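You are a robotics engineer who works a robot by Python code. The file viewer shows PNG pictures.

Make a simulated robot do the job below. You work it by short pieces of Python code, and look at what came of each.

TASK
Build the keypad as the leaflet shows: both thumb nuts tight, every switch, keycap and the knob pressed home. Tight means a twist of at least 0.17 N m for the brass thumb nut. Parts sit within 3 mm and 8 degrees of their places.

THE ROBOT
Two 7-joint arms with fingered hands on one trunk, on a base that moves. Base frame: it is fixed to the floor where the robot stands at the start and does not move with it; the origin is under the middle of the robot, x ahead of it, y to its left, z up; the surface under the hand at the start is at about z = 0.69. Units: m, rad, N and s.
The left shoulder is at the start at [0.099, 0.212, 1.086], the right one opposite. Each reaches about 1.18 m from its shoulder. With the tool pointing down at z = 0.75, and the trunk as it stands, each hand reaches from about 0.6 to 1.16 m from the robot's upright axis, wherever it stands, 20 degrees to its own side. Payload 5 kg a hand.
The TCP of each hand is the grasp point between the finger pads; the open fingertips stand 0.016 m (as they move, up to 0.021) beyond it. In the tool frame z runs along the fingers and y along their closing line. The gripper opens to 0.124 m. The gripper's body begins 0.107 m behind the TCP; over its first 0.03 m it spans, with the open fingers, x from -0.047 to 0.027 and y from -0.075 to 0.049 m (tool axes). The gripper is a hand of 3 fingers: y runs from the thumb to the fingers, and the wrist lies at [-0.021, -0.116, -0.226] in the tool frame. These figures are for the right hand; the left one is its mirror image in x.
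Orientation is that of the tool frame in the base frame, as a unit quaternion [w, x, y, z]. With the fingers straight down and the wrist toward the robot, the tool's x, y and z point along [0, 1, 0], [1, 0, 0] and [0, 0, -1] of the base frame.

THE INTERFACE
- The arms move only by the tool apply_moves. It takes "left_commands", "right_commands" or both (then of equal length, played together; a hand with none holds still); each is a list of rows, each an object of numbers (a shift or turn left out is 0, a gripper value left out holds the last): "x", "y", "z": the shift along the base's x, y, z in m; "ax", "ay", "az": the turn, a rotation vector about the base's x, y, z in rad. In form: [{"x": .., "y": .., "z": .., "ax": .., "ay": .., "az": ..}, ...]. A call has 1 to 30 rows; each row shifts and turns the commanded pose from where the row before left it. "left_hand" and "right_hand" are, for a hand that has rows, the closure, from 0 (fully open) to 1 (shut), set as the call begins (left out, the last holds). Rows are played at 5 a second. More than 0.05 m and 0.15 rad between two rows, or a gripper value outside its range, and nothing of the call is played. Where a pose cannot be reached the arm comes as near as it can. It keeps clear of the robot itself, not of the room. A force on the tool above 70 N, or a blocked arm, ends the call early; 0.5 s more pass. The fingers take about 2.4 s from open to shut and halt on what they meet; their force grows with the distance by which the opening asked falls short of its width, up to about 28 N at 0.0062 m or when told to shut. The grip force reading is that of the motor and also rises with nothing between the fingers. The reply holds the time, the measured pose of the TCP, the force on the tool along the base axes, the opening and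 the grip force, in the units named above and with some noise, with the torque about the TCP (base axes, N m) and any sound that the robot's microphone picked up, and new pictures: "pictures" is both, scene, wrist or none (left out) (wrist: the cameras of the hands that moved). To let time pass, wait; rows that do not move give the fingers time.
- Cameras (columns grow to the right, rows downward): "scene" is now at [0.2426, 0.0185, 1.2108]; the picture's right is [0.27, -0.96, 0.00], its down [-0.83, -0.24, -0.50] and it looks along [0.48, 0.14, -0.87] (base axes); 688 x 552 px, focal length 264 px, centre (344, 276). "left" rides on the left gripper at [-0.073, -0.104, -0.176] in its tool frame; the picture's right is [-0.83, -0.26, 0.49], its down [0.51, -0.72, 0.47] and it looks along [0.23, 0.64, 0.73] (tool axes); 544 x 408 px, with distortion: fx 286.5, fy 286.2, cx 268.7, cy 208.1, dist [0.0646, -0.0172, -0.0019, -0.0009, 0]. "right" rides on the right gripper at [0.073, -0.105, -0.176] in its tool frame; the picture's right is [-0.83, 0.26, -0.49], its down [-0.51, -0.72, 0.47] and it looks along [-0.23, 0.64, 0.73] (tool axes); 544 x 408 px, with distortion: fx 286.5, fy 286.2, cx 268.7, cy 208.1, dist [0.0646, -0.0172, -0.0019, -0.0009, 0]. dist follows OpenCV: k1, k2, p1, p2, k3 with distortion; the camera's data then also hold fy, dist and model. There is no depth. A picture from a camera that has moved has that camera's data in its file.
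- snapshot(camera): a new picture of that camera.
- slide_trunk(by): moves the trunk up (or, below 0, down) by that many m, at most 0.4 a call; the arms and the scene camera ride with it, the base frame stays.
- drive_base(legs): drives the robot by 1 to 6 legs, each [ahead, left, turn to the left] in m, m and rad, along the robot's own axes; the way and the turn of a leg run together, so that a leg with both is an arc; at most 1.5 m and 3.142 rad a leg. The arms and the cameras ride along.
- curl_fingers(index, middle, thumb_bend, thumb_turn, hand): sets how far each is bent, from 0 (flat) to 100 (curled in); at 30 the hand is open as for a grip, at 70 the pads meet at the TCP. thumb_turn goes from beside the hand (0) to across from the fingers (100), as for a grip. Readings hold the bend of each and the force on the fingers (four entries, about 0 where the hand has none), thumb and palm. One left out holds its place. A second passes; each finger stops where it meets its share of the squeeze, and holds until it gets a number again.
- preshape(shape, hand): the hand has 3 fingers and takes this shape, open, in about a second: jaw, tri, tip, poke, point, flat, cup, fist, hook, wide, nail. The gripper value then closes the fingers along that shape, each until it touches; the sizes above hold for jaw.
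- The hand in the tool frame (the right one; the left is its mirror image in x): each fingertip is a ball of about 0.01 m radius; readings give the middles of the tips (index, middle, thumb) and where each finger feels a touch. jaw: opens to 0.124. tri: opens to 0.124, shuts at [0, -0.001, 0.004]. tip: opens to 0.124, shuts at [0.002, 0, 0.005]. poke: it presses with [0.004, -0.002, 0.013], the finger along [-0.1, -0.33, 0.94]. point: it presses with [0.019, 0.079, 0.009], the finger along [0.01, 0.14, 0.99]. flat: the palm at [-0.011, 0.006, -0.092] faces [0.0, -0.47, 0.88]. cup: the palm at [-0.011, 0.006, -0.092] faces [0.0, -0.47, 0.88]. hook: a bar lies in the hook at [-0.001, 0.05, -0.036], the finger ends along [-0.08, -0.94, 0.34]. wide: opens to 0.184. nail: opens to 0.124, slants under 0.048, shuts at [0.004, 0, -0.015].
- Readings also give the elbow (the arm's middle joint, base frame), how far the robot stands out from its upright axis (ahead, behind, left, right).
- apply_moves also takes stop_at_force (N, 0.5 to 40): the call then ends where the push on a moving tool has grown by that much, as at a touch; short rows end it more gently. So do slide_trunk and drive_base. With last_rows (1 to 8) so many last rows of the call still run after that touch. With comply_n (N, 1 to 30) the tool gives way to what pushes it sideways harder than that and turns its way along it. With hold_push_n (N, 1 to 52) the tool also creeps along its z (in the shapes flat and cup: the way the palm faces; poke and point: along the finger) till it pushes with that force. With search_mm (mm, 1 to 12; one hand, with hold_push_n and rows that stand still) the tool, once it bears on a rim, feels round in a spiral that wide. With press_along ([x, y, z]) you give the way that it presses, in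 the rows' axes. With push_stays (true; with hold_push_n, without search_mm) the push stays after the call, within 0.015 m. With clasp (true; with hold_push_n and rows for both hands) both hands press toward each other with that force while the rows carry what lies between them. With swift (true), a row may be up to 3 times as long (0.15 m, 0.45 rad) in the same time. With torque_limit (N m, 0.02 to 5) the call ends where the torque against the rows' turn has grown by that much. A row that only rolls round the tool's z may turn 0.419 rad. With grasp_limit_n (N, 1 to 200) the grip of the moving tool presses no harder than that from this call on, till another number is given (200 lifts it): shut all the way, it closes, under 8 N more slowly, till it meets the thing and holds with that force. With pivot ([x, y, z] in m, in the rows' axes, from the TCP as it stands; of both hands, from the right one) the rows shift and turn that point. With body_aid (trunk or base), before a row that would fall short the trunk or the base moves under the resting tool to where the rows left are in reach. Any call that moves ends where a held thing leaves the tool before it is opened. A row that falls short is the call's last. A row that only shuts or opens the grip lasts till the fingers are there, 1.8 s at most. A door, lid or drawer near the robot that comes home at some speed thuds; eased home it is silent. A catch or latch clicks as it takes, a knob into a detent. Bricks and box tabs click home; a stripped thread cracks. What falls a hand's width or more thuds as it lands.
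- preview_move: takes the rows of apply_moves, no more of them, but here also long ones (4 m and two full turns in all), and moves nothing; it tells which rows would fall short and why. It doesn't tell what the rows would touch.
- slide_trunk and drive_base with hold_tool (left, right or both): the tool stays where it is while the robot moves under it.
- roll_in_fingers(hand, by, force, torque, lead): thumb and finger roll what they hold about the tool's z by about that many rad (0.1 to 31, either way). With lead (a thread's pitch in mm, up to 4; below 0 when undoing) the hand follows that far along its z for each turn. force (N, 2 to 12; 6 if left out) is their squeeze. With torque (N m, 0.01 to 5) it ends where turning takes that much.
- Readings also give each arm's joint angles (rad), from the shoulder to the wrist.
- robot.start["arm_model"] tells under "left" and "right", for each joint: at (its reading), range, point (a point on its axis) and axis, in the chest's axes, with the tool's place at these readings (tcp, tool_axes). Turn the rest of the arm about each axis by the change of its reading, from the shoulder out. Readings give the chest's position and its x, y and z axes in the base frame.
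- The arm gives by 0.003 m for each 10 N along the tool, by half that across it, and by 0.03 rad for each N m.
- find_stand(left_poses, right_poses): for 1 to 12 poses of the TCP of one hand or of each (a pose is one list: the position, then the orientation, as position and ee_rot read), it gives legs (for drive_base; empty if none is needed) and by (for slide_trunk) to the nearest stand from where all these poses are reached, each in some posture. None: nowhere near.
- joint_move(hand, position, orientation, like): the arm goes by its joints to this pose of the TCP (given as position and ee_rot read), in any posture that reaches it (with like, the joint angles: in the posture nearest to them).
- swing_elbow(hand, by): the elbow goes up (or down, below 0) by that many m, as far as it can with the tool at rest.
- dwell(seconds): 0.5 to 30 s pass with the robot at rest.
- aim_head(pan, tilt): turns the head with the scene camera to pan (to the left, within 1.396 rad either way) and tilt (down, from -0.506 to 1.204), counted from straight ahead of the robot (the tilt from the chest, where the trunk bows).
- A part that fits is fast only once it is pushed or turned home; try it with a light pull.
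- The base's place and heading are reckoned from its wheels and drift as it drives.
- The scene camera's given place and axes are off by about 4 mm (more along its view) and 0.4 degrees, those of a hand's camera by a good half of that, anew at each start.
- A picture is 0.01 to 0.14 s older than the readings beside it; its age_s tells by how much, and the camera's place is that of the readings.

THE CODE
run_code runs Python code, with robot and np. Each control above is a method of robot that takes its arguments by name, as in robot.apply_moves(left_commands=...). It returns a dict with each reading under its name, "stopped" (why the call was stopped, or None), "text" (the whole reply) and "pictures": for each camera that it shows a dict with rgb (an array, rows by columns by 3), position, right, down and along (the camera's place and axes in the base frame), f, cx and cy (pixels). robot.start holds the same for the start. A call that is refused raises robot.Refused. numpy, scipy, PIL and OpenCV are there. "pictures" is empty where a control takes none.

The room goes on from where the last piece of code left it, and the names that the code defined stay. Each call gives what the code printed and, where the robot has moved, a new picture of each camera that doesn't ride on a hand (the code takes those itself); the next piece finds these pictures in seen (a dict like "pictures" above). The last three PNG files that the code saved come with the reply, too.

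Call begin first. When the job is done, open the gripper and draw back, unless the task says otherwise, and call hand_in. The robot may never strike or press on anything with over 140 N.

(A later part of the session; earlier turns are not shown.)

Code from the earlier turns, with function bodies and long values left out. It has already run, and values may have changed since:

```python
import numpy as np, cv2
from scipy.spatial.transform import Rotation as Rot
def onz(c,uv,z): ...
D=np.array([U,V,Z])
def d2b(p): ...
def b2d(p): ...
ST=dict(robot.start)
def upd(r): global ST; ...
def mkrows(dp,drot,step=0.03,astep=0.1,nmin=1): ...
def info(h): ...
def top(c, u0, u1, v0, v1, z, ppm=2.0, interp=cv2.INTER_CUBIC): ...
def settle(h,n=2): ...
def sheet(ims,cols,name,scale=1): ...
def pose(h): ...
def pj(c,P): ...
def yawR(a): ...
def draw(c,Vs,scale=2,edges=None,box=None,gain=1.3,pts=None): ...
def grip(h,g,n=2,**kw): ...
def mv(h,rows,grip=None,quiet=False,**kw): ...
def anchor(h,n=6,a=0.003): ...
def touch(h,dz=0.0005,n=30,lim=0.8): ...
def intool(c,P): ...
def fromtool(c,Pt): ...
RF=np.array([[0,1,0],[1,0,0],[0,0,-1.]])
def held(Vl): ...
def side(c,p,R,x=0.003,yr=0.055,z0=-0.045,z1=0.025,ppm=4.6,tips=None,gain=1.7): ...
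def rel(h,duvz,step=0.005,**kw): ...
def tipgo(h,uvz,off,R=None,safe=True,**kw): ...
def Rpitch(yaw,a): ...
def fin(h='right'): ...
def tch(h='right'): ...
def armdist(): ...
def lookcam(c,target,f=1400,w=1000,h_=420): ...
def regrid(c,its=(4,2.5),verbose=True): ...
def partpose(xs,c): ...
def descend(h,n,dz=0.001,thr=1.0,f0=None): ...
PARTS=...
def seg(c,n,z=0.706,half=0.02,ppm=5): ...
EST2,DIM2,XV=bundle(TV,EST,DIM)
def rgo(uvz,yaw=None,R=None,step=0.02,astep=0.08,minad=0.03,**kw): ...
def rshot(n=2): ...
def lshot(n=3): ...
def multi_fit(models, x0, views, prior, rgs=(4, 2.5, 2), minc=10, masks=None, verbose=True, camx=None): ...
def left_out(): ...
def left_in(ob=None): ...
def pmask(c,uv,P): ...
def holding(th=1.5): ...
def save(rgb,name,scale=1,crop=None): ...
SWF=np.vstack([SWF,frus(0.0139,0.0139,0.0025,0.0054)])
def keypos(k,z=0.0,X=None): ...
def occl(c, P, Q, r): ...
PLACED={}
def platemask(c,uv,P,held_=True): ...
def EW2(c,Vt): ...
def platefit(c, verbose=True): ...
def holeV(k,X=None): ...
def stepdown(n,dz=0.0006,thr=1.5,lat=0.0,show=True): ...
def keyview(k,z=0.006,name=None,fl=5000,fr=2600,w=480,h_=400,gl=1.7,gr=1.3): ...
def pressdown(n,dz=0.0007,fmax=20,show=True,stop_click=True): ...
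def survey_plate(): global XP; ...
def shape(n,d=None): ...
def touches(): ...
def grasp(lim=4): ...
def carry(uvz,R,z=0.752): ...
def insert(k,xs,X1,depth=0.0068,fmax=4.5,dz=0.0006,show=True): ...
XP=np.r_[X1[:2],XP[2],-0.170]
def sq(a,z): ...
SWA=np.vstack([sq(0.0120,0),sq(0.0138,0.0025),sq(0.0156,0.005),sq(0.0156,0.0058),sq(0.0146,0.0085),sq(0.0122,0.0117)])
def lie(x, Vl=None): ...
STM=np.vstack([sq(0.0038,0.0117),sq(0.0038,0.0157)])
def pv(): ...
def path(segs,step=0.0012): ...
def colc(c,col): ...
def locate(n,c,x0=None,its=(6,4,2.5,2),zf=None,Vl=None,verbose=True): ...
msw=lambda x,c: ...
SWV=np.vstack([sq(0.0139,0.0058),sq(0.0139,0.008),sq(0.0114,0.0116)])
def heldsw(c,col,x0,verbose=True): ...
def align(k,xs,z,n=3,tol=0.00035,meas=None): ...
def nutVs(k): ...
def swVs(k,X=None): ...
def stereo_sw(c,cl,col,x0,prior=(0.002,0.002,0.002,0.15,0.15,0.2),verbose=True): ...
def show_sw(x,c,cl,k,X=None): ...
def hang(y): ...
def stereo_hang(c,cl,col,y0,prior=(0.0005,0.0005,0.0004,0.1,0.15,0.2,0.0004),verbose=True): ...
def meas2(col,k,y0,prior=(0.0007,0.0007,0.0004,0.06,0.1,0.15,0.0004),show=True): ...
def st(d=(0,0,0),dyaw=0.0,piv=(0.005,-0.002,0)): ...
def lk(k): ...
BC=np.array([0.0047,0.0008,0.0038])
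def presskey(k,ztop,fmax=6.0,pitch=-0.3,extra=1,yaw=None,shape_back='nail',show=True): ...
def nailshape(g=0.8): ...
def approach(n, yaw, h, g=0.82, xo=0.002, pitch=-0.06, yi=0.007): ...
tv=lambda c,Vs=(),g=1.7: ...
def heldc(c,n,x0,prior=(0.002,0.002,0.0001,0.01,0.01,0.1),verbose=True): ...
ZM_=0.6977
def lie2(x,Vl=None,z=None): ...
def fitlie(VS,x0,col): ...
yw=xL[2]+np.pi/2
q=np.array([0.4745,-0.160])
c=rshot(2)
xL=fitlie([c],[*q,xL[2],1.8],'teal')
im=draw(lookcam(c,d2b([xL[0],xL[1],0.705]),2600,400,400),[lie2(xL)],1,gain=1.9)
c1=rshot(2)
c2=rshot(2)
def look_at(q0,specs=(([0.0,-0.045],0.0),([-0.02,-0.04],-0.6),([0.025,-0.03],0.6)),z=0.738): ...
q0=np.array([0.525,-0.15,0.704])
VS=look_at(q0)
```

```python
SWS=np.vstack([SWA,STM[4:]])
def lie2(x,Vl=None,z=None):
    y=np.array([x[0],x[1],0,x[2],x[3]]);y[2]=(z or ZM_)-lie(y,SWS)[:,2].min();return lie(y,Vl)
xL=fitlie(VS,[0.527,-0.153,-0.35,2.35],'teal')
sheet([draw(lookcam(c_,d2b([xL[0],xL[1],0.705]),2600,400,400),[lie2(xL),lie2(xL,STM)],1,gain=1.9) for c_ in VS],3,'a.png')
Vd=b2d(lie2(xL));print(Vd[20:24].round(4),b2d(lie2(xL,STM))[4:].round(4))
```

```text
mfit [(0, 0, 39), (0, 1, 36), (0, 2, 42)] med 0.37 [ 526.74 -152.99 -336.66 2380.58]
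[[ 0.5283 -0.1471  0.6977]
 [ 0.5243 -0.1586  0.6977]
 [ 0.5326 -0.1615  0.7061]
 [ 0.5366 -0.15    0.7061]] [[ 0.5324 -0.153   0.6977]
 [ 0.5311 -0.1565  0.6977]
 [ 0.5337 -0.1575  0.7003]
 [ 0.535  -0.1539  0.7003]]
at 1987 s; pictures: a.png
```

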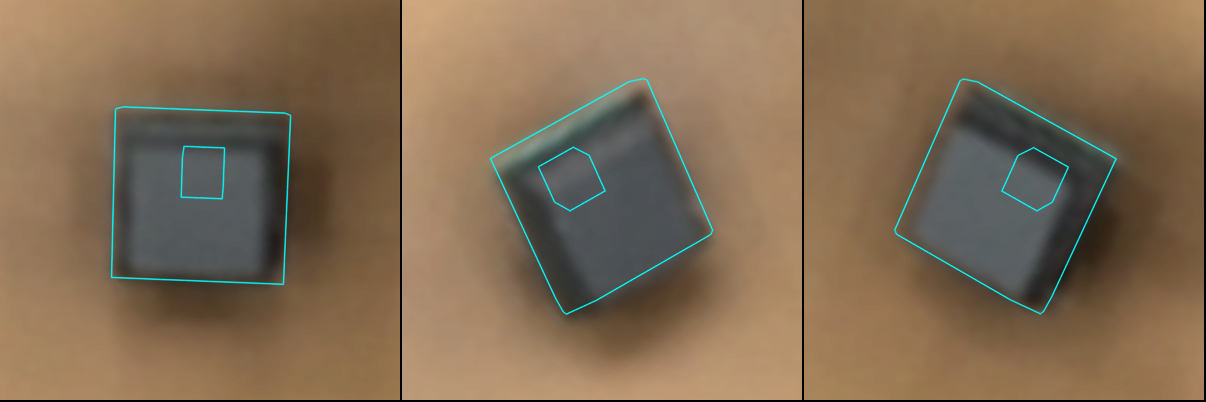

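```python
sd=np.array([np.cos(xL[2]),np.sin(xL[2]),0]);C=Vd[22:24].mean(0)
rgo([*(C+0.016*sd)[:2],0.75],0.56,step=0.012,minad=0.02)
upd(robot.preshape(shape='poke',hand='right'));settle('right',2)
tipgo('right',[*(C+0.0135*sd)[:2],0.722],BC,step=0.008);anchor('right',2,0.002)
tipgo('right',[*(C+0.0135*sd)[:2],0.7125],BC,step=0.003);descend('right',3,0.0011,0.35);settle('right',2)
def pv(s=0.008):
    c=rshot(2);return draw(lookcam(c,d2b(C-s*sd),2000,380,360),[],1,gain=1.9)
ims=[pv()]
mv('right',path([(0.0047,0),(0.0045,0.003)]));ims.append(pv())
mv('right',path([(0.002,-0.0008)]));ims.append(pv());sheet(ims,4,'a.png');fin()
```

```text
[([0.0, 0.1, 0.0], 0.4), ([0.0, 0.1, 0.1], 0.3), ([0.0, 0.0, 0.0], -0.3)]
  gap 0.0001 ff [0.0, 0.0, 0.1, 0.0, 0.0, 0.0] tips [[4.6, 0.2, 4.0], [8.5, -3.9, -50.1]] z 0.7151 F [-0.2, 0.2, 0.9] grip 0.1 t 1998.6
at 1999 s; pictures: scene, a.png
```

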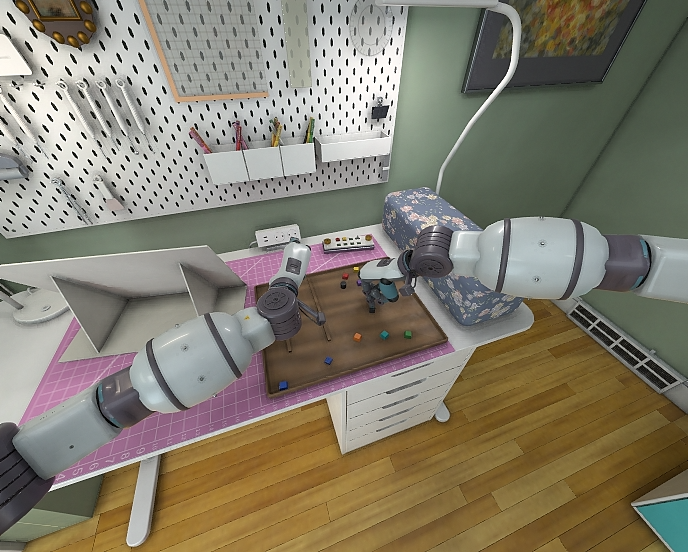

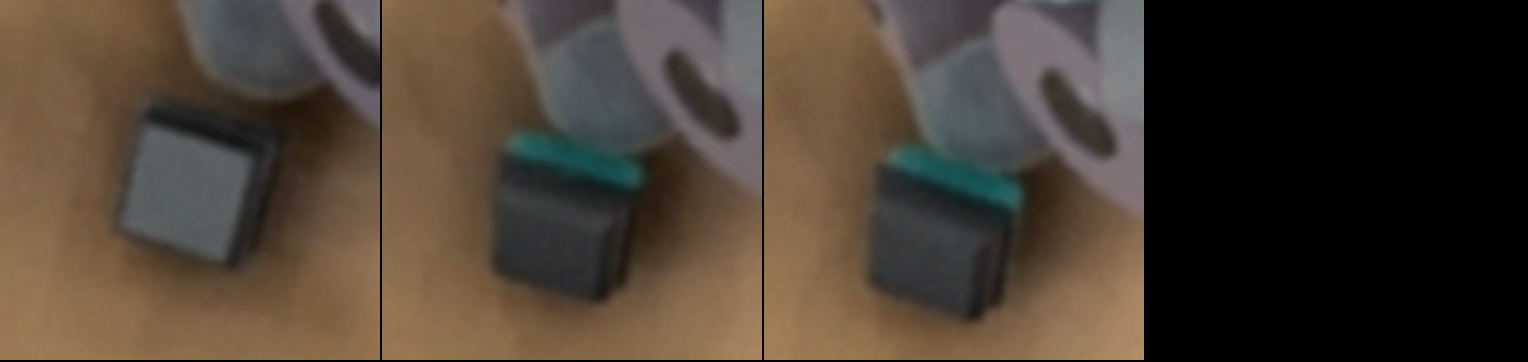

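```python
mv('right',path([(-0.0015,0),(0,-0.0015),(0.0015,0)]));ims=[]
for s,z in ((0.005,0.0026),(0.004,0.002),(0.004,0.0015),(0.002,0.0005)):
    mv('right',path([(s,z)]));ims.append(pv(0.02))
sheet(ims,4,'a.png')
```

```text
at 2005 s; pictures: scene, a.png
```

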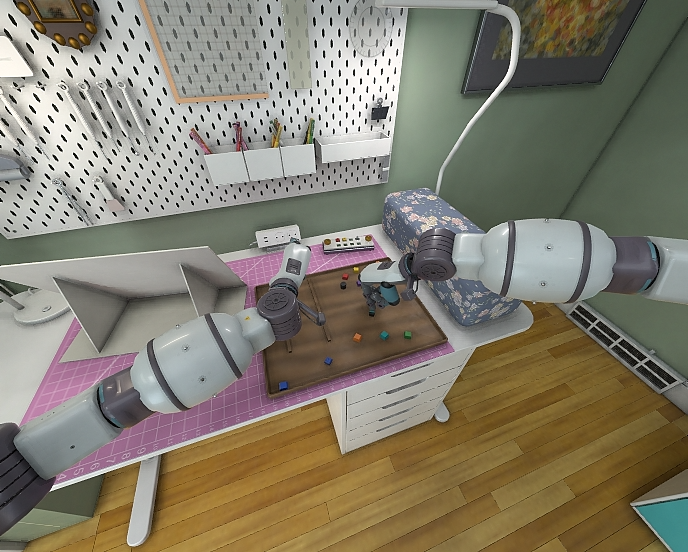

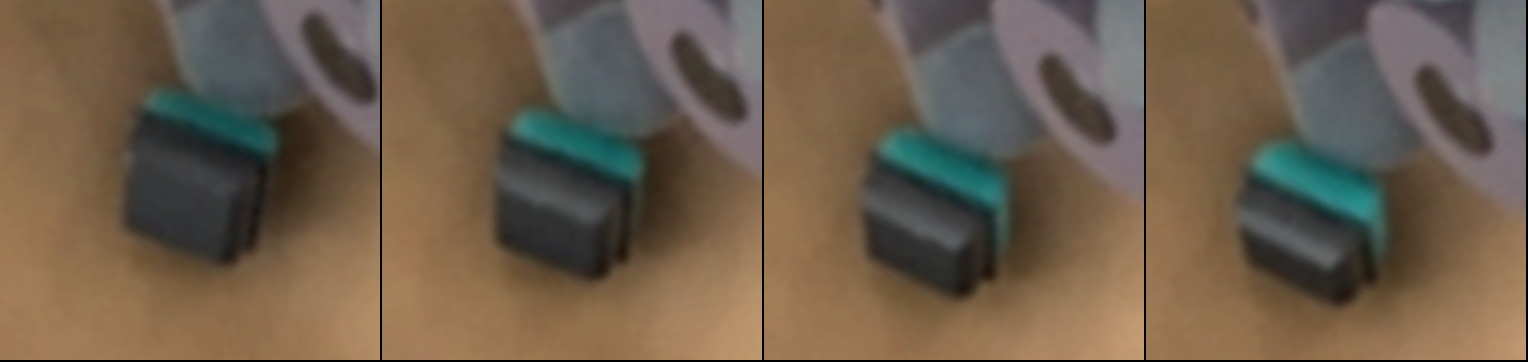

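```python
c1=rshot(2);mv('right',path([(-0.006,0.002)]));c2=rshot(3)
q1=(C-0.0215*sd-0.005*sd)
ims=[]
for c_ in (c1,c2):
    best=None
    for a0 in (1.3,1.55,1.8):
        x_=multi_fit([lambda x:lie2(x)],[q1[0],q1[1],xL[2],a0],[c_],[0.005,0.005,0.1,0.2],rgs=(4,3,2,2),minc=8,masks=lambda j,i,x:(lambda c,uv,P:P[:,2]<0.7095),verbose=False);print(x_)
    ims.append(draw(lookcam(c_,d2b(q1),2600,400,400),[lie2(x_)],1,gain=1.9))
sheet(ims,2,'a.png')
```

```text
[ 0.5108 -0.1464 -0.4798  1.4047]
[ 0.5105 -0.1462 -0.4941  1.3371]
[ 0.5106 -0.1463 -0.4682  1.3785]
[ 0.5137 -0.1479 -0.5175  1.8266]
[ 0.5097 -0.1472  0.0607  0.9262]
[ 0.5105 -0.1471 -0.2772  1.8532]
at 2007 s; pictures: scene, a.png
```

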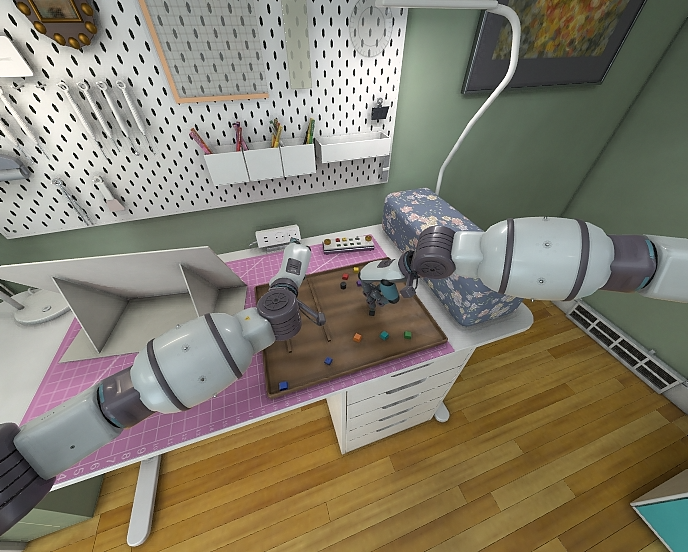

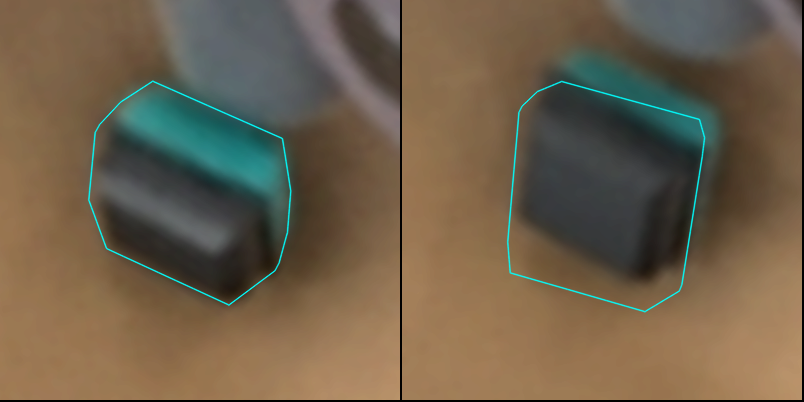

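```python
xL=fitlie([c2],[0.5137,-0.1479,-0.5,1.83],'teal')
def right_up(xL):
    global sd,C
    sd=np.array([np.cos(xL[2]),np.sin(xL[2]),0]);Vd=b2d(lie2(xL));C=Vd[22:24].mean(0);print('C',C)
    tipgo('right',[*(C+0.0145*sd)[:2],0.714],BC,step=0.003);tipgo('right',[*(C+0.0145*sd)[:2],0.7112],BC,step=0.002);descend('right',2,0.001,0.35)
    mv('right',path([(0.003,0)]));im=[pv(0.008)]
    mv('right',[dict(zip('xyz',map(float,d2b(-s*sd+[0,0,z])))) for s,z in ((0.008,0.0055),(0.007,0.003),(0.002,0))]+[dict(x=0)]*3);im.append(pv(0.012));return im
ims=[draw(lookcam(c2,d2b(q1),2600,400,400),[lie2(xL)],1,gain=1.9)]+right_up(xL);sheet(ims,3,'a.png')
```

```text
mfit [(0, 0, 37)] med 0.24 [ 513.15 -148.05 -497.37 1655.05]
C [ 0.5186 -0.151   0.7111]
[([0.0, 0.0, 0.0], 0.1), ([0.1, 0.1, 0.0], 0.2)]
at 2012 s; pictures: scene, a.png
```

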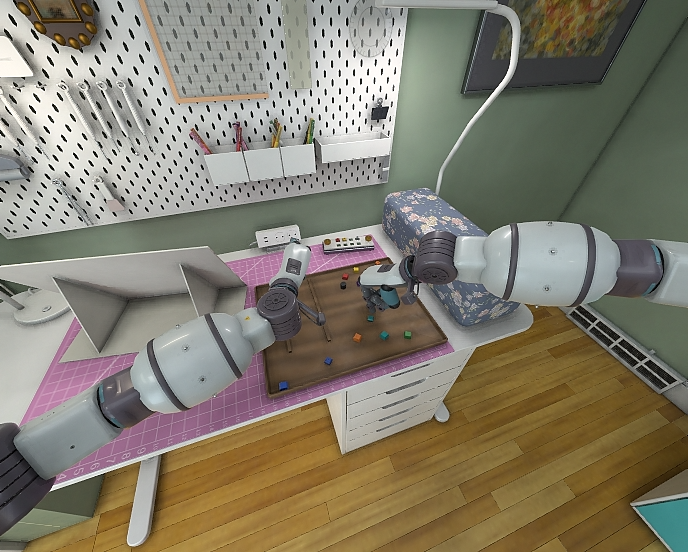

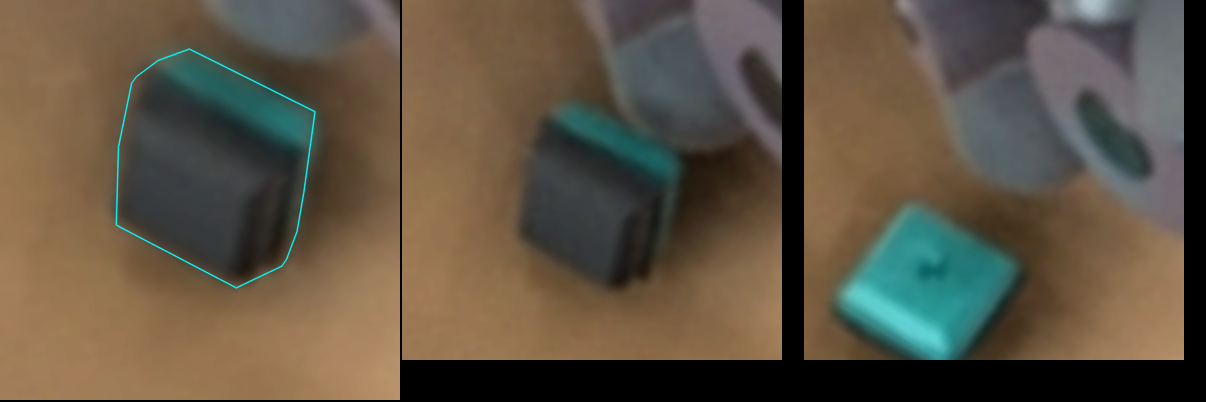

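```python
c=rshot(3);PARTS['s_teal']=tuple(b2d(onz(c,pj(c,d2b(C-0.024*sd))[0],0.709))[0][:2]);e=seg(c,'s_teal',z=0.708);print(e)
x,im=locate('s_teal',c,e[:3]);EST2['s_teal']=x
rel('right',[0.003,0,0.035],0.008);nailshape(0.82)
c0,x,xt,ims=approach('s_teal',0.9,0.0025,xo=0.003);sheet([im]+ims,4,'b.png')
```

```text
(np.float64(0.49609920590023354), np.float64(-0.13814094658903114), np.float64(-0.5813801833472576), 16.489663696289064, 17.077046203613282)
fit n 42 med|e| 0.04 inl 1.00 [ 0.4979 -0.1378 -0.563 ]
[([0.0, 0.0, 0.1], 0.0), ([0.0, 0.0, 0.1], -0.1), ([0.1, 0.1, 0.0], 0.1), ([0.1, 0.1, 0.1], 0.1), ([0.0, 0.0, 0.1], 0.1), ([0.1, 0.0, 0.0], -0.1), ([0.0, 0.0, 0.0], 0.5), ([0.0, 0.1, 0.1], -1.3), ([0.1, 0.0, 0.0], 0.3)]
fit n 23 med|e| 0.08 inl 1.00 [ 0.4974 -0.1383  0.9599]
foot in tool [ 3.07 -0.62 -3.56 57.06 -0.31 26.2 ] ff [0.1, 0.0, 0.0, 0.0, 0.0, 0.1]
at 2031 s; pictures: scene, b.png
```

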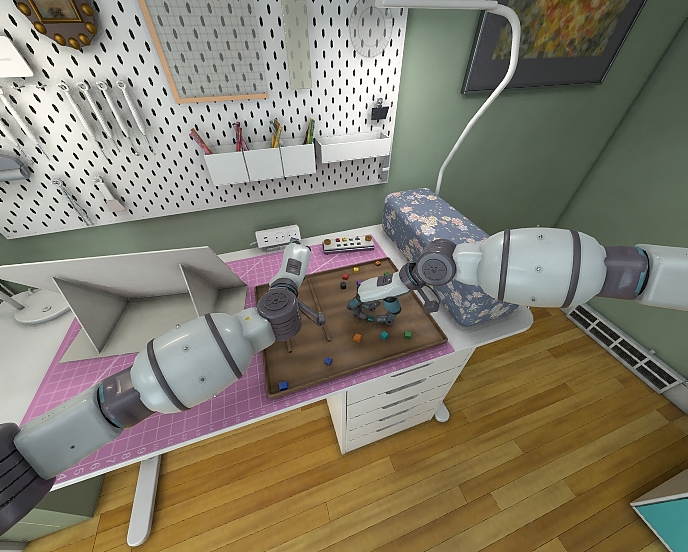

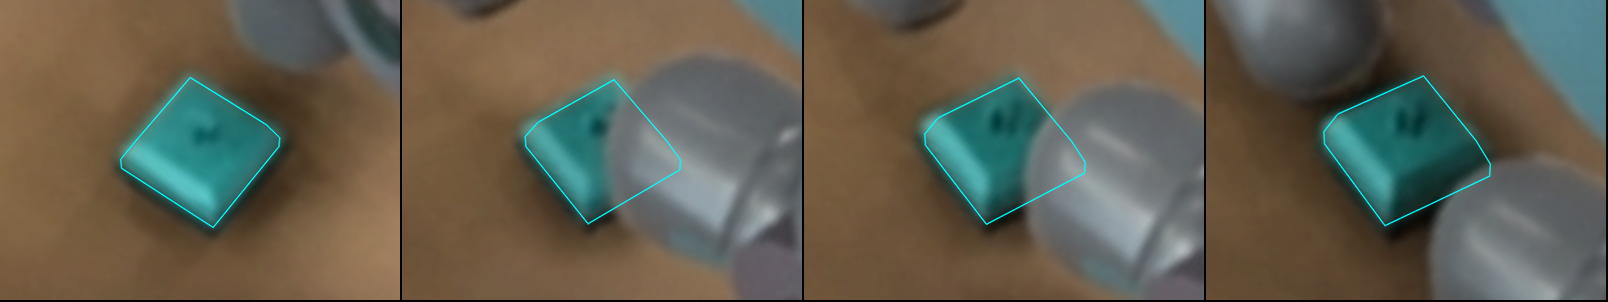

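```python
ca,cb,tm=grasp(4);ims=[];xs=xt+[0,-0.002,0,0,0,0]
def chk(tag,n='s_teal'):
    global xs
    mv('right',[dict(x=0)]*2);c=rshot(3);xs_=heldc(c,n,xs,verbose=False);print(tag,'t',ST['time_s'],(xs_[[0,1,5]]*1000).round(1),np.array(ST['right_finger forces'])[[0,4]],ST['right_finger_gap'],touches());ims.append(tv(c,[held(shape(n))(xs_,c)]));holding(1.0)
chk('lifted');z_=pose('right')[0][2]
rgo([0.55,-0.125,z_],R=Rpitch(0.96,-0.06),step=0.015,minad=0.02);chk('moved')
rgo([0.55,-0.125,z_],R=Rpitch(0.2,-0.06),astep=0.07,minad=0.02);chk('turned')
rgo([0.53,-0.135,z_],R=Rpitch(0.9,-0.06),astep=0.1,minad=0.02);chk('back')
mv('right',[dict(x=0.015),dict(x=-0.015)]*2+[dict(y=0.015),dict(y=-0.015)]*2);chk('shaken')
upd(robot.dwell(seconds=15));chk('waited')
sheet(ims,3,'a.png')
```

```text
gap 0.008 ff [3.5, 0.1, 0.0, 0.1, 3.4, 0.0] tips [[6.1, 11.7, -14.4], [3.3, -16.8, -16.5]] z 0.6941 F [-0.4, 0.5, 1.0] grip 4.2 t 2033.9
touch index [ 3.6  5.  -9.7] thumb [  3.1  -9.1 -11.9]
  gap 0.008 ff [3.6, 0.1, 0.1, 0.1, 3.5, 0.0] tips [[6.1, 11.7, -14.4], [3.3, -16.8, -16.5]] z 0.6995 F [0.5, 0.2, 0.0] grip 4.0 t 2038.0
lifted t 2038.5 [  3.9  -2.7 -59.3] [3.6 3.5] 0.008 [[0.0036, 0.0051, -0.0096], None, [0.0028, -0.0089, -0.0122]]
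moved t 2040.2 [  3.9  -2.7 -42.9] [3.7 3.5] 0.008 [[0.0029, 0.0058, -0.0094], None, [0.0027, -0.0089, -0.0116]]
turned t 2043.4 [  3.9  -2.7 -35.8] [3.7 3.4] 0.008 [[0.0037, 0.0051, -0.0088], None, [0.0024, -0.0087, -0.0124]]
back t 2045.7 [  4.1  -2.7 -63.9] [3.6 3.3] 0.0079 [[0.0033, 0.0052, -0.0089], None, [0.003, -0.0084, -0.0118]]
shaken t 2048.4 [  4.1  -2.7 -68.5] [3.7 3.3] 0.0079 [[0.0028, 0.0051, -0.009], None, [0.0033, -0.0092, -0.0115]]
waited t 2063.9 [  4.2  -2.6 -10.4] [3.8 3.4] 0.0071 [[0.0032, 0.0045, -0.0095], None, [0.0039, -0.0091, -0.0097]]
at 2064 s; pictures: scene, a.png
```

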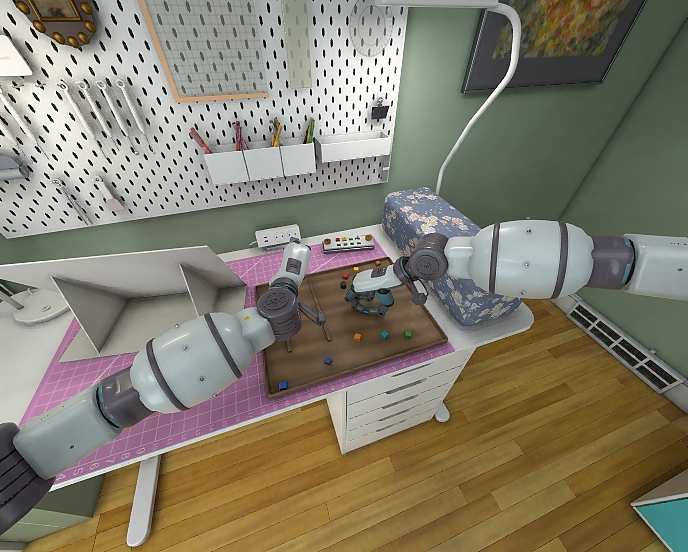

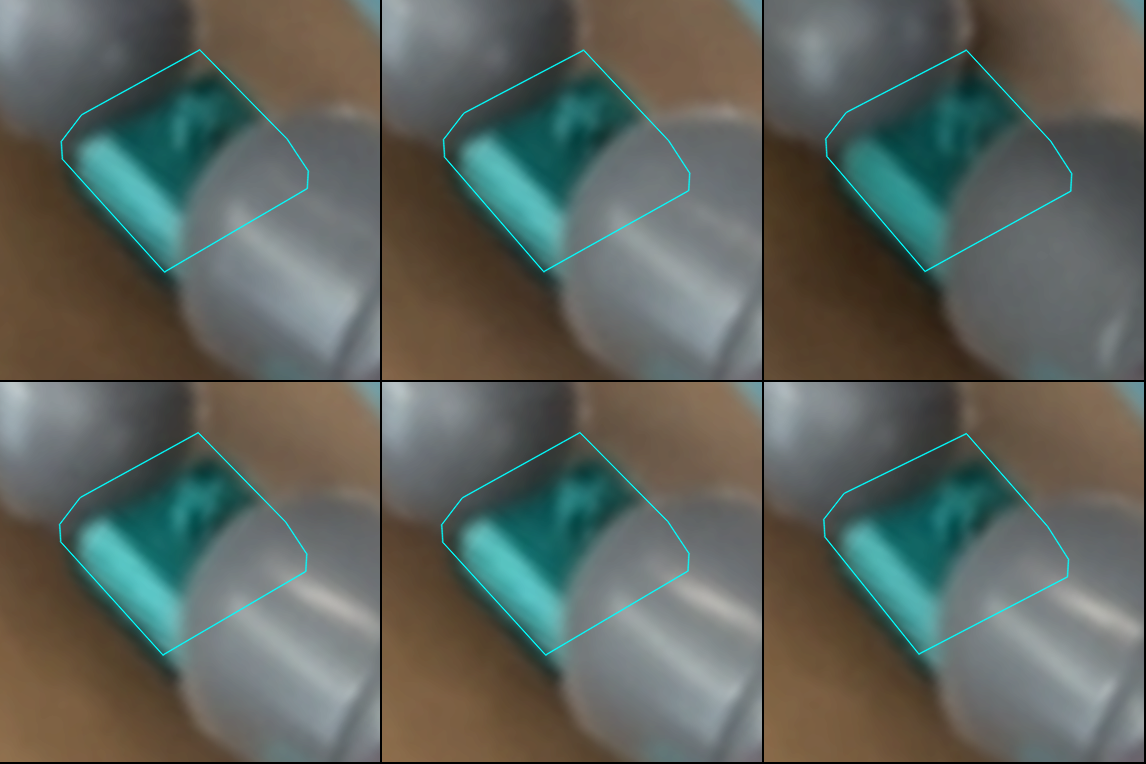

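```python
rel('right',[0,0,0.022],0.005);holding(1.0)
rgo([0.64,-0.18,0.723],R=Rpitch(0.7,-0.06),step=0.012,astep=0.05,minad=0.02);holding(1.0)
rgo([0.757,-0.16,0.728],R=Rpitch(1.0,-0.06),step=0.012,astep=0.05,minad=0.02);settle('right',3);holding(1.0);fin();tch()
cl=lshot(5);ce=regrid(rshot(3));p,R=ce['tool'];t=np.array(ST['right_fingertips'])
def stereo_side(c,cl,n,x0,prior=(0.002,0.002,0.001,0.15,0.1,0.15),verbose=True,topmax=0.0114,foot=True):
    col=n[2:];Vl=shape(n);cRc=colc(c,col);cLc_=colc(cl,col);mS=lambda x:held(Vl)(x,c);mA=lambda x:held(SWF)(x,c)
    def masks(j,i,x):
        loc=lambda P:Rot.from_rotvec(x[3:6]).inv().apply(intool(c,P)-x[:3])@RF
        if i==0: return (lambda c_,uv,P:pmask(c,uv,P)) if j==0 else None
        if i==1: return (lambda c_,uv,P:loc(P)[:,2]<topmax) if j==0 else None
        if i==2: return (lambda c_,uv,P:(loc(P)[:,2]<0.0042)&(P[:,2]>0.7205)) if j==1 and foot else None
    return multi_fit([mS,mA],x0,[cRc,cLc_,cl],prior,rgs=(2.5,2,1.5),minc=12,masks=masks,verbose=verbose)
xs2=stereo_side(ce,cl,'s_teal',np.array([0.004,-0.004,-0.003,0.06,0,-0.02]),topmax=0.02,foot=False)
Vs=[held(SWV)(xs2,ce),held(SWF)(xs2,ce)]
sheet([side(cl,p,R,x=0.003,yr=0.02,z0=-0.025,z1=0.006,ppm=16,tips=t[[0,2]],gain=2.0),draw(lookcam(cl,fromtool(ce,[0.003,-0.003,-0.009]),5000,500,496),Vs,1,gain=2),tv(ce,Vs)],3,'a.png');print((cl['position']-p)@R,armdist())
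```

```text
gap 0.0064 ff [4.1, 0.0, 0.2, 0.1, 3.6, 0.0] tips [[6.1, 11.7, -14.4], [1.6, -16.5, -15.8]] z 0.7282 F [-0.1, 0.8, -0.6] grip 4.1 t 2070.7
   ['right_touch: [[0.0016, 0.0052, -0.0081], -, [0.0039, -0.0103, -0.0089]]']
  regrid n 352 tool shift [-0.83  1.62 -0.28] rot [-0.9 -1.   3.7]
mfit [(0, 0, 10), (0, 1, 26)] med 0.04 [  3.25  -4.54  -0.99  54.17 104.51 -80.61]
[ 0.308  -0.0028 -0.0568] 0.097
at 2071 s; pictures: scene, a.png
```

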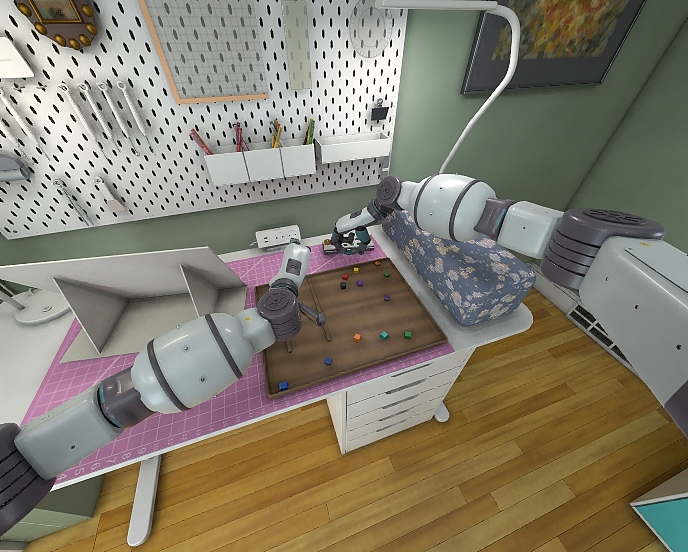

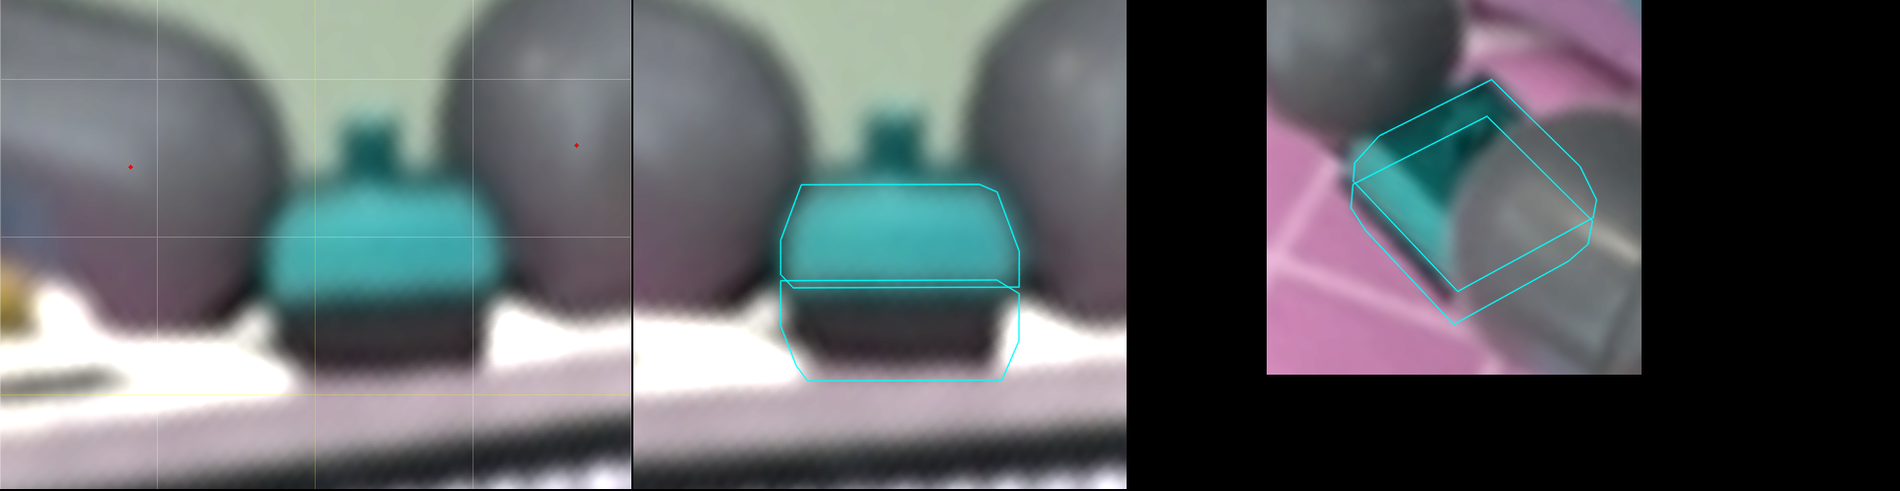

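```python
xs=np.array([0.0034,-0.0045,-0.0013,0.057,0.0,-0.04])
def goto_key(k,xs,z,pitch=0.0,step=0.008,astep=0.05):
    # part's foot z over key k, the part tilted by pitch (back edge up for pitch<0)
    Rp=D.T@yawR(XP[3])@Rot.from_rotvec([0,pitch,0]).as_matrix();R=Rp@RF.T@Rot.from_rotvec(xs[3:6]).as_matrix().T
    rgo(b2d(d2b(keypos(k,z))-R@xs[:3]),R=R,step=step,astep=astep,mincl=0.008,minad=0.02);holding(1.0)
rel('right',[0,0,0.014],0.005);goto_key('teal',xs,0.021,step=0.012);goto_key('teal',xs,0.004,step=0.005);settle('right',3)
def keycheck(k,n,xs,left=True):
    c=rshot(3);cg=regrid(c,verbose=False);X2=platefit(cg,False);x=heldc(cg,n,xs,prior=(0.001,0.0003,0.00005,0.002,0.002,0.03),verbose=False)
    e=b2d(partpose(x,cg)[0])-keypos(k,0,X2);print('  foot-hole',((e@yawR(X2[3]))*1000).round(2),'in hand',(x*1000).round(1),touches())
    Vs=[held(shape(n))(x,cg),holeV(k,X2)]+([held(SWF)(x,cg)] if n[0]=='s' else []);P=d2b(keypos(k,0.006,X2));ims=[draw(lookcam(cg,P,2600,400,400),Vs[:2],1,gain=1.6)]
    if left: ims.append(draw(lookcam(lshot(3),P,5500,480,400),Vs[1:] if n[0]=='s' else Vs,1,gain=1.8))
    return x,cg,X2,e,ims
x,cg,X2,e,ims=keycheck('teal','s_teal',xs);sheet(ims,2,'a.png',1.3)
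```

```text
foot-hole [-0.92 -1.17  5.45] in hand [  2.9  -4.8  -1.3  57.    0.  -40. ] [[0.0023, 0.0046, -0.0077], None, [0.0041, -0.0108, -0.0105]]
at 2079 s; pictures: scene, a.png
```

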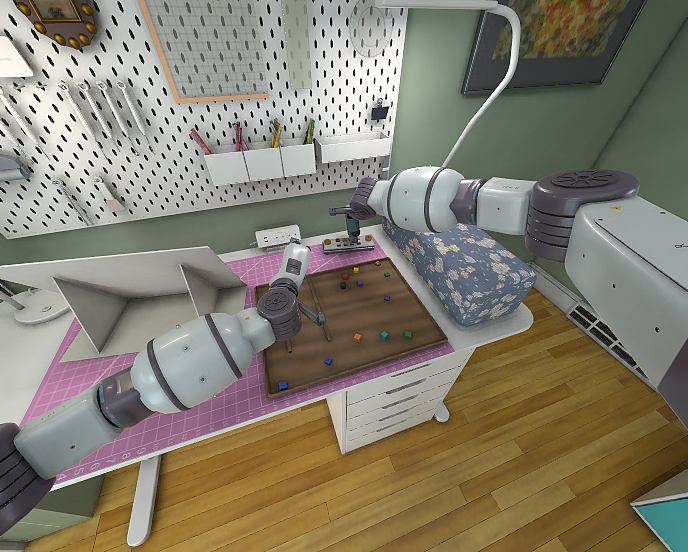

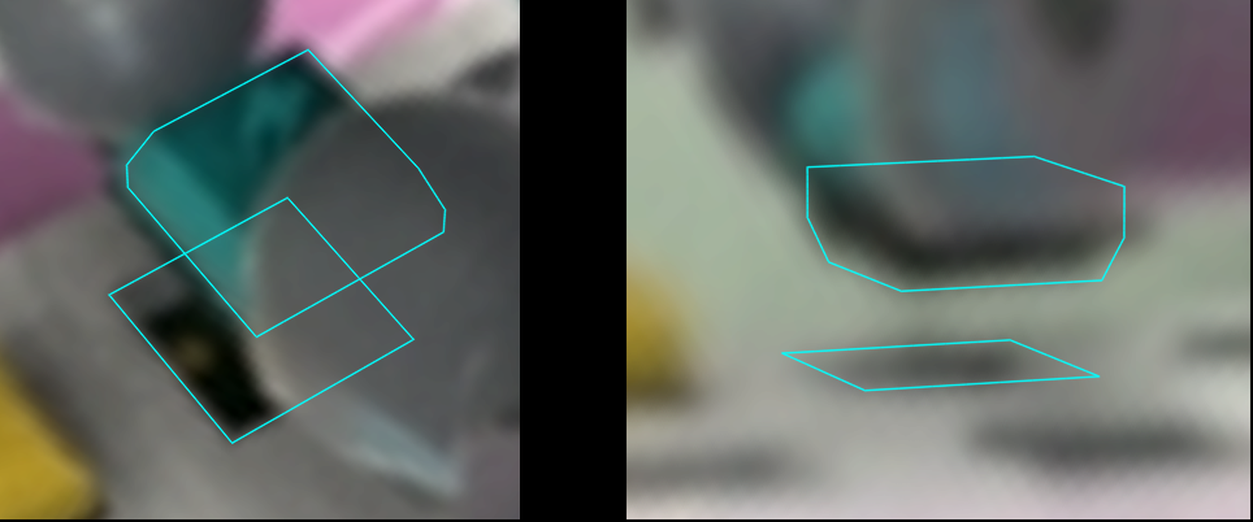

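```python
def correct(k,n,xs,e,z,tol=0.00035,n_=2):
    for i in range(n_):
        rel('right',[-e[0],-e[1],z-e[2]],0.002);settle('right',3)
        x,cg,X2,e,ims=keycheck(k,n,xs,left=(i==n_-1))
        if np.abs(e[:2]).max()<tol: break
    if np.abs(e[:2]).max()>=tol: rel('right',[-e[0]*0.8,-e[1]*0.8,0])
    return x,cg,X2,e,ims
def lower(xs,zstop=-0.0045,fmax=1.3,dz=0.0006):
    F=np.zeros(3);out=[]
    for i in range(24):
        d=np.where(np.abs(F[:2])>0.7,np.clip(F[:2]*0.00025,-0.0003,0.0003),0);w=d2b([*d,-dz])
        r=mv('right',[dict(x=float(w[0]),y=float(w[1]),z=float(w[2]))]+[dict(z=0)]*3);F=b2d(np.array(ST['right_mean force']));ff=np.array(ST['right_finger forces'])
        p,R=pose('right');zf=(p+R@xs[:3])[2]-0.7187;print('  foot z %.1f'%(zf*1000),F.round(1),ff[[0,4]])
        if r['stopped'] or 'heard' in r['text'] or F[2]>fmax or zf<zstop: break
    print(touches());return zf
x,cg,X2,e,ims=correct('teal','s_teal',xs,e,0.0022)
zf=lower(x);i1=lk('teal');sheet(ims+i1,4,'a.png')
```

```text
foot-hole [ 0.02 -0.38  1.77] in hand [  2.9  -4.8  -1.3  57.    0.  -38.7] [[0.0024, 0.0049, -0.0078], None, [0.0044, -0.0102, -0.0097]]
  foot-hole [0.13 0.58 2.71] in hand [  2.9  -4.9  -1.3  57.    0.  -38.5] [[0.0021, 0.0057, -0.0075], None, [0.0044, -0.0099, -0.0101]]
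  foot z 1.6 [ 0.3 -0.  -0. ] [4.  3.5]
  foot z 1.0 [ 0.2 -0.2  0. ] [4.  3.5]
  foot z 0.5 [ 0.1 -0.  -0.3] [4.  3.5]
  foot z -0.2 [-0.1  0.1  0. ] [4.  3.5]
  foot z -0.8 [0.1 0.3 0. ] [4.1 3.8]
  foot z -1.5 [ 0.4 -0.2  0.3] [4.8 3.3]
  foot z -2.1 [-0.3  0.2  0.1] [5.  5.1]
  foot z -2.7 [-0.1  0.7  0.5] [5.7 5.5]
  foot z -3.2 [-0.6  0.4  0.1] [5.6 5.7]
  foot z -3.7 [-0.4 -0.1 -0.3] [4.5 4.8]
  SOUND ['heard: snap']
  foot z -4.3 [-0.1 -0.6  0.7] [2.5 4.7]
[[0.0059, 0.0043, -0.0114], None, [0.0026, -0.0081, -0.0088]]
at 2092 s; pictures: scene, a.png
```

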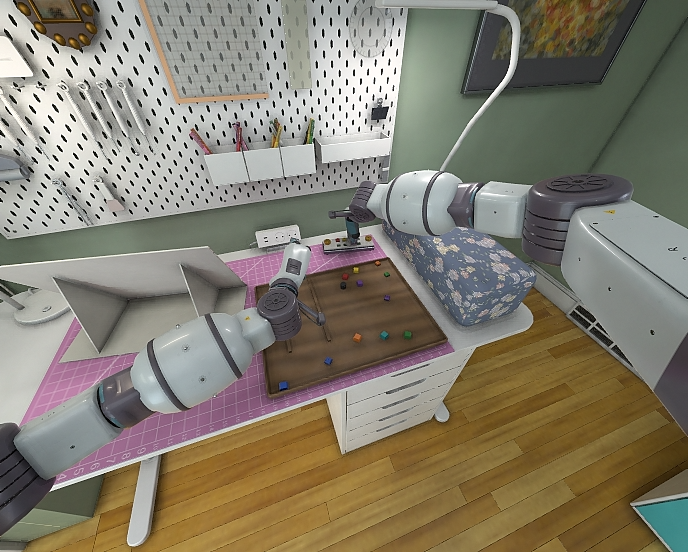

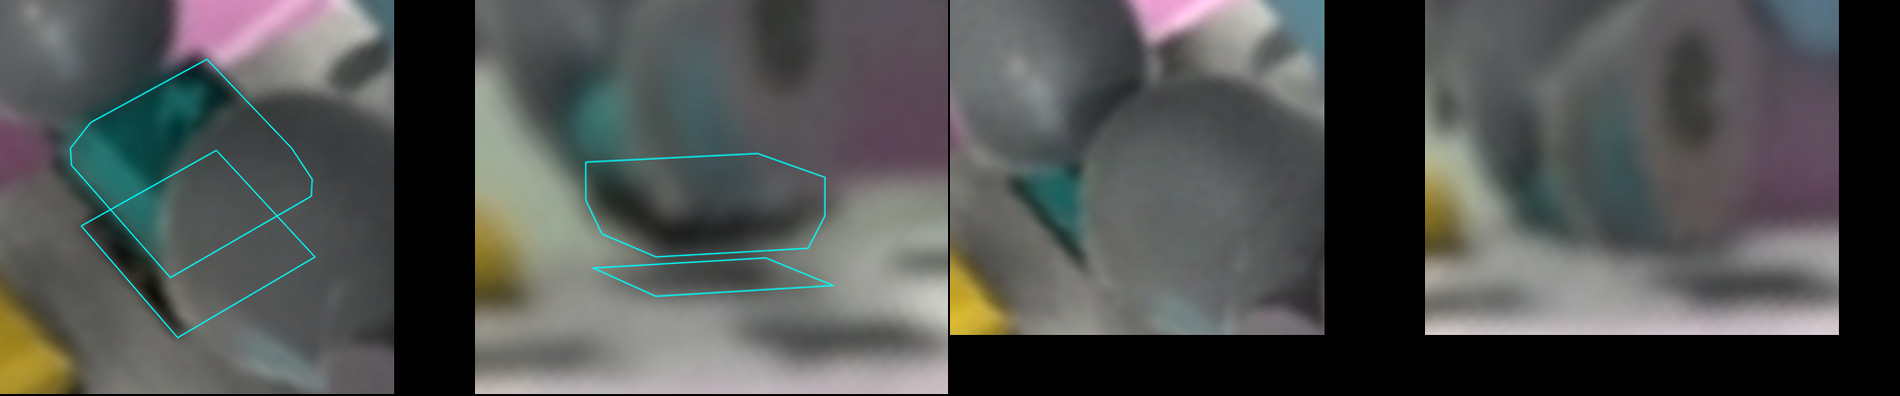

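```python
grip('right',0.83,6);rel('right',[0,0,0.018],0.004);PLACED['teal']=0.010
sn=presskey('teal',0.0103,fmax=4.0)
rgo([0.79,-0.24,0.765],0.0,step=0.012,minad=0.02);nailshape(0.82);c=survey_plate()
def rowview(name='a.png',Vs=()):
    cl=lshot(5);save(draw(lookcam(cl,d2b([XP[0],XP[1],0.725]),3500,1800,460),list(Vs),1,gain=1.6),name)
rowview();save(draw(c,[],3,box=(20,90,300,330),gain=1.1),'b.png')
```

```text
z 0.7410 0.7411 [-0.4  0.3  0.8] 0.7 [0. 0. 0.]
  z 0.7403 0.7407 [-0.2  0.1  1.2] 1.3 [0. 0. 0.]
  z 0.7398 0.7413 [ 0.1 -0.3  2. ] 1.9 [0. 0. 0.]
  z 0.7391 0.7410 [ 0.1 -0.3  3.2] 3.2 [0. 0. 0.]
  z 0.7384 0.7410 [-0.  -0.2  3.1] 3.2 [0. 0. 0.]
  z 0.7377 0.7408 [-0.2 -0.   3.3] 3.3 [ 0.7 -0.3 -1. ]
  z 0.7370 0.7404 [-0.7  0.   5. ] 4.9 [ 0.3 -1.1 -0.9]
   ['right_touch: [[0.004, -0.0001, 0.011], -, -]']
teal snap False
plate [[0.8279, -0.1855, 0.7191, -0.1708], [0.828, -0.1855, 0.7189, -0.1708]] change [-0.34  0.02 -0.09 -0.82]
at 2123 s; pictures: scene, a.png, b.png
```

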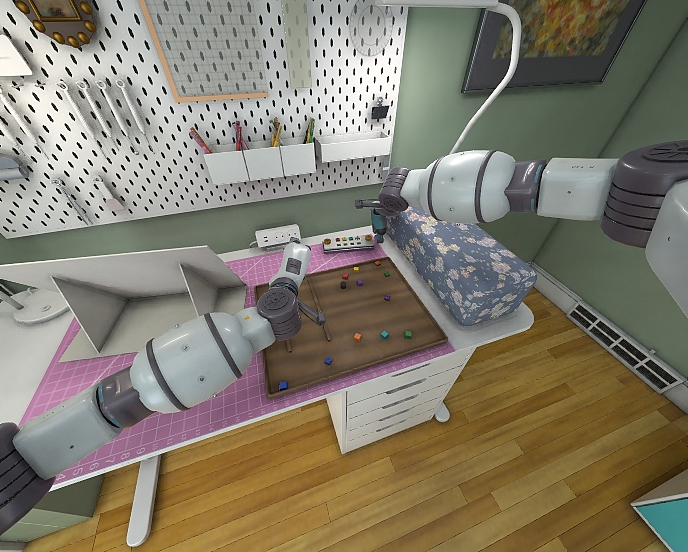

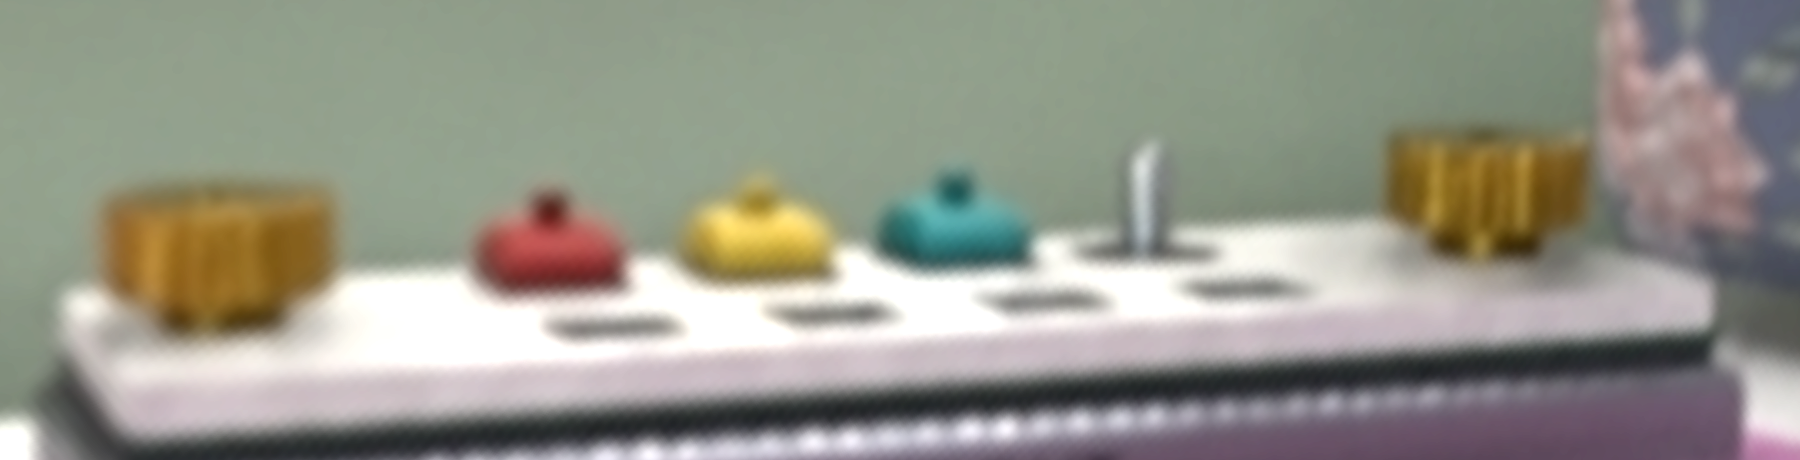

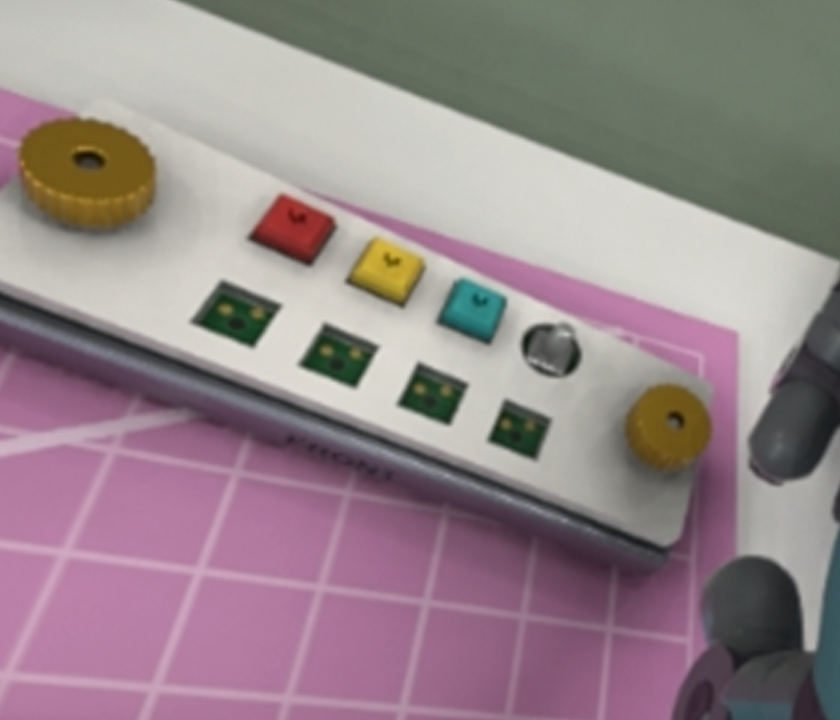

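```python
grip('right',0.94,4);print(ST['right_finger_gap'],ST['right_fingertips'])
xs=np.array([0.0030,-0.0045,-0.002,0.057,0.0,-0.03]);holding_=holding;holding=lambda th=0:None
try:
    rgo([0.79,-0.17,0.755],0.0,step=0.012,minad=0.02)
    for pt in (-0.15,-0.25):
        goto_key('purple',xs,0.02,pitch=pt);goto_key('purple',xs,0.006,pitch=pt,step=0.004);settle('right',2)
        c=rshot(2);cg=regrid(c,verbose=False);print('shift',b2d(cg['tool'][0]-c['tool'][0])*1000)
        o=touch('right',0.0006,20,0.35);p,R=pose('right');print(pt,'foot z',((p+R@xs[:3])[2]-0.7187)*1000,touches(),'armdist',armdist())
        i1=lk('purple');rel('right',[0,0,0.012],0.004)
finally: holding=holding_
sheet(i1,2,'a.png');info('right')
```

```text
0.0071 [[0.0059, 0.0143, -0.0136], [-0.0127, -0.0041, -0.0568], [0.0034, -0.0148, -0.016]]
Traceback (most recent call last):
  File "code213", line 6, in <module>
    goto_key('purple',xs,0.02,pitch=pt);goto_key('purple',xs,0.006,pitch=pt,step=0.004);settle('right',2)
    ~~~~~~~~^^^^^^^^^^^^^^^^^^^^^^^^^^^
  File "code210", line 5, in goto_key
    rgo(b2d(d2b(keypos(k,z))-R@xs[:3]),R=R,step=step,astep=astep,mincl=0.008,minad=0.02);holding(1.0)
    ~~~^^^^^^^^^^^^^^^^^^^^^^^^^^^^^^^^^^^^^^^^^^^^^^^^^^^^^^^^^^^^^^^^^^^^^^^^^^^^^^^^^
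  File "code120", line 7, in rgo
    if ad<minad: raise RuntimeError(f'arms close {ad}')
                 ^^^^^^^^^^^^^^^^^^^^^^^^^^^^^^^^^^^^^^
RuntimeError: arms close 0.013
at 2127 s; pictures: scene
```

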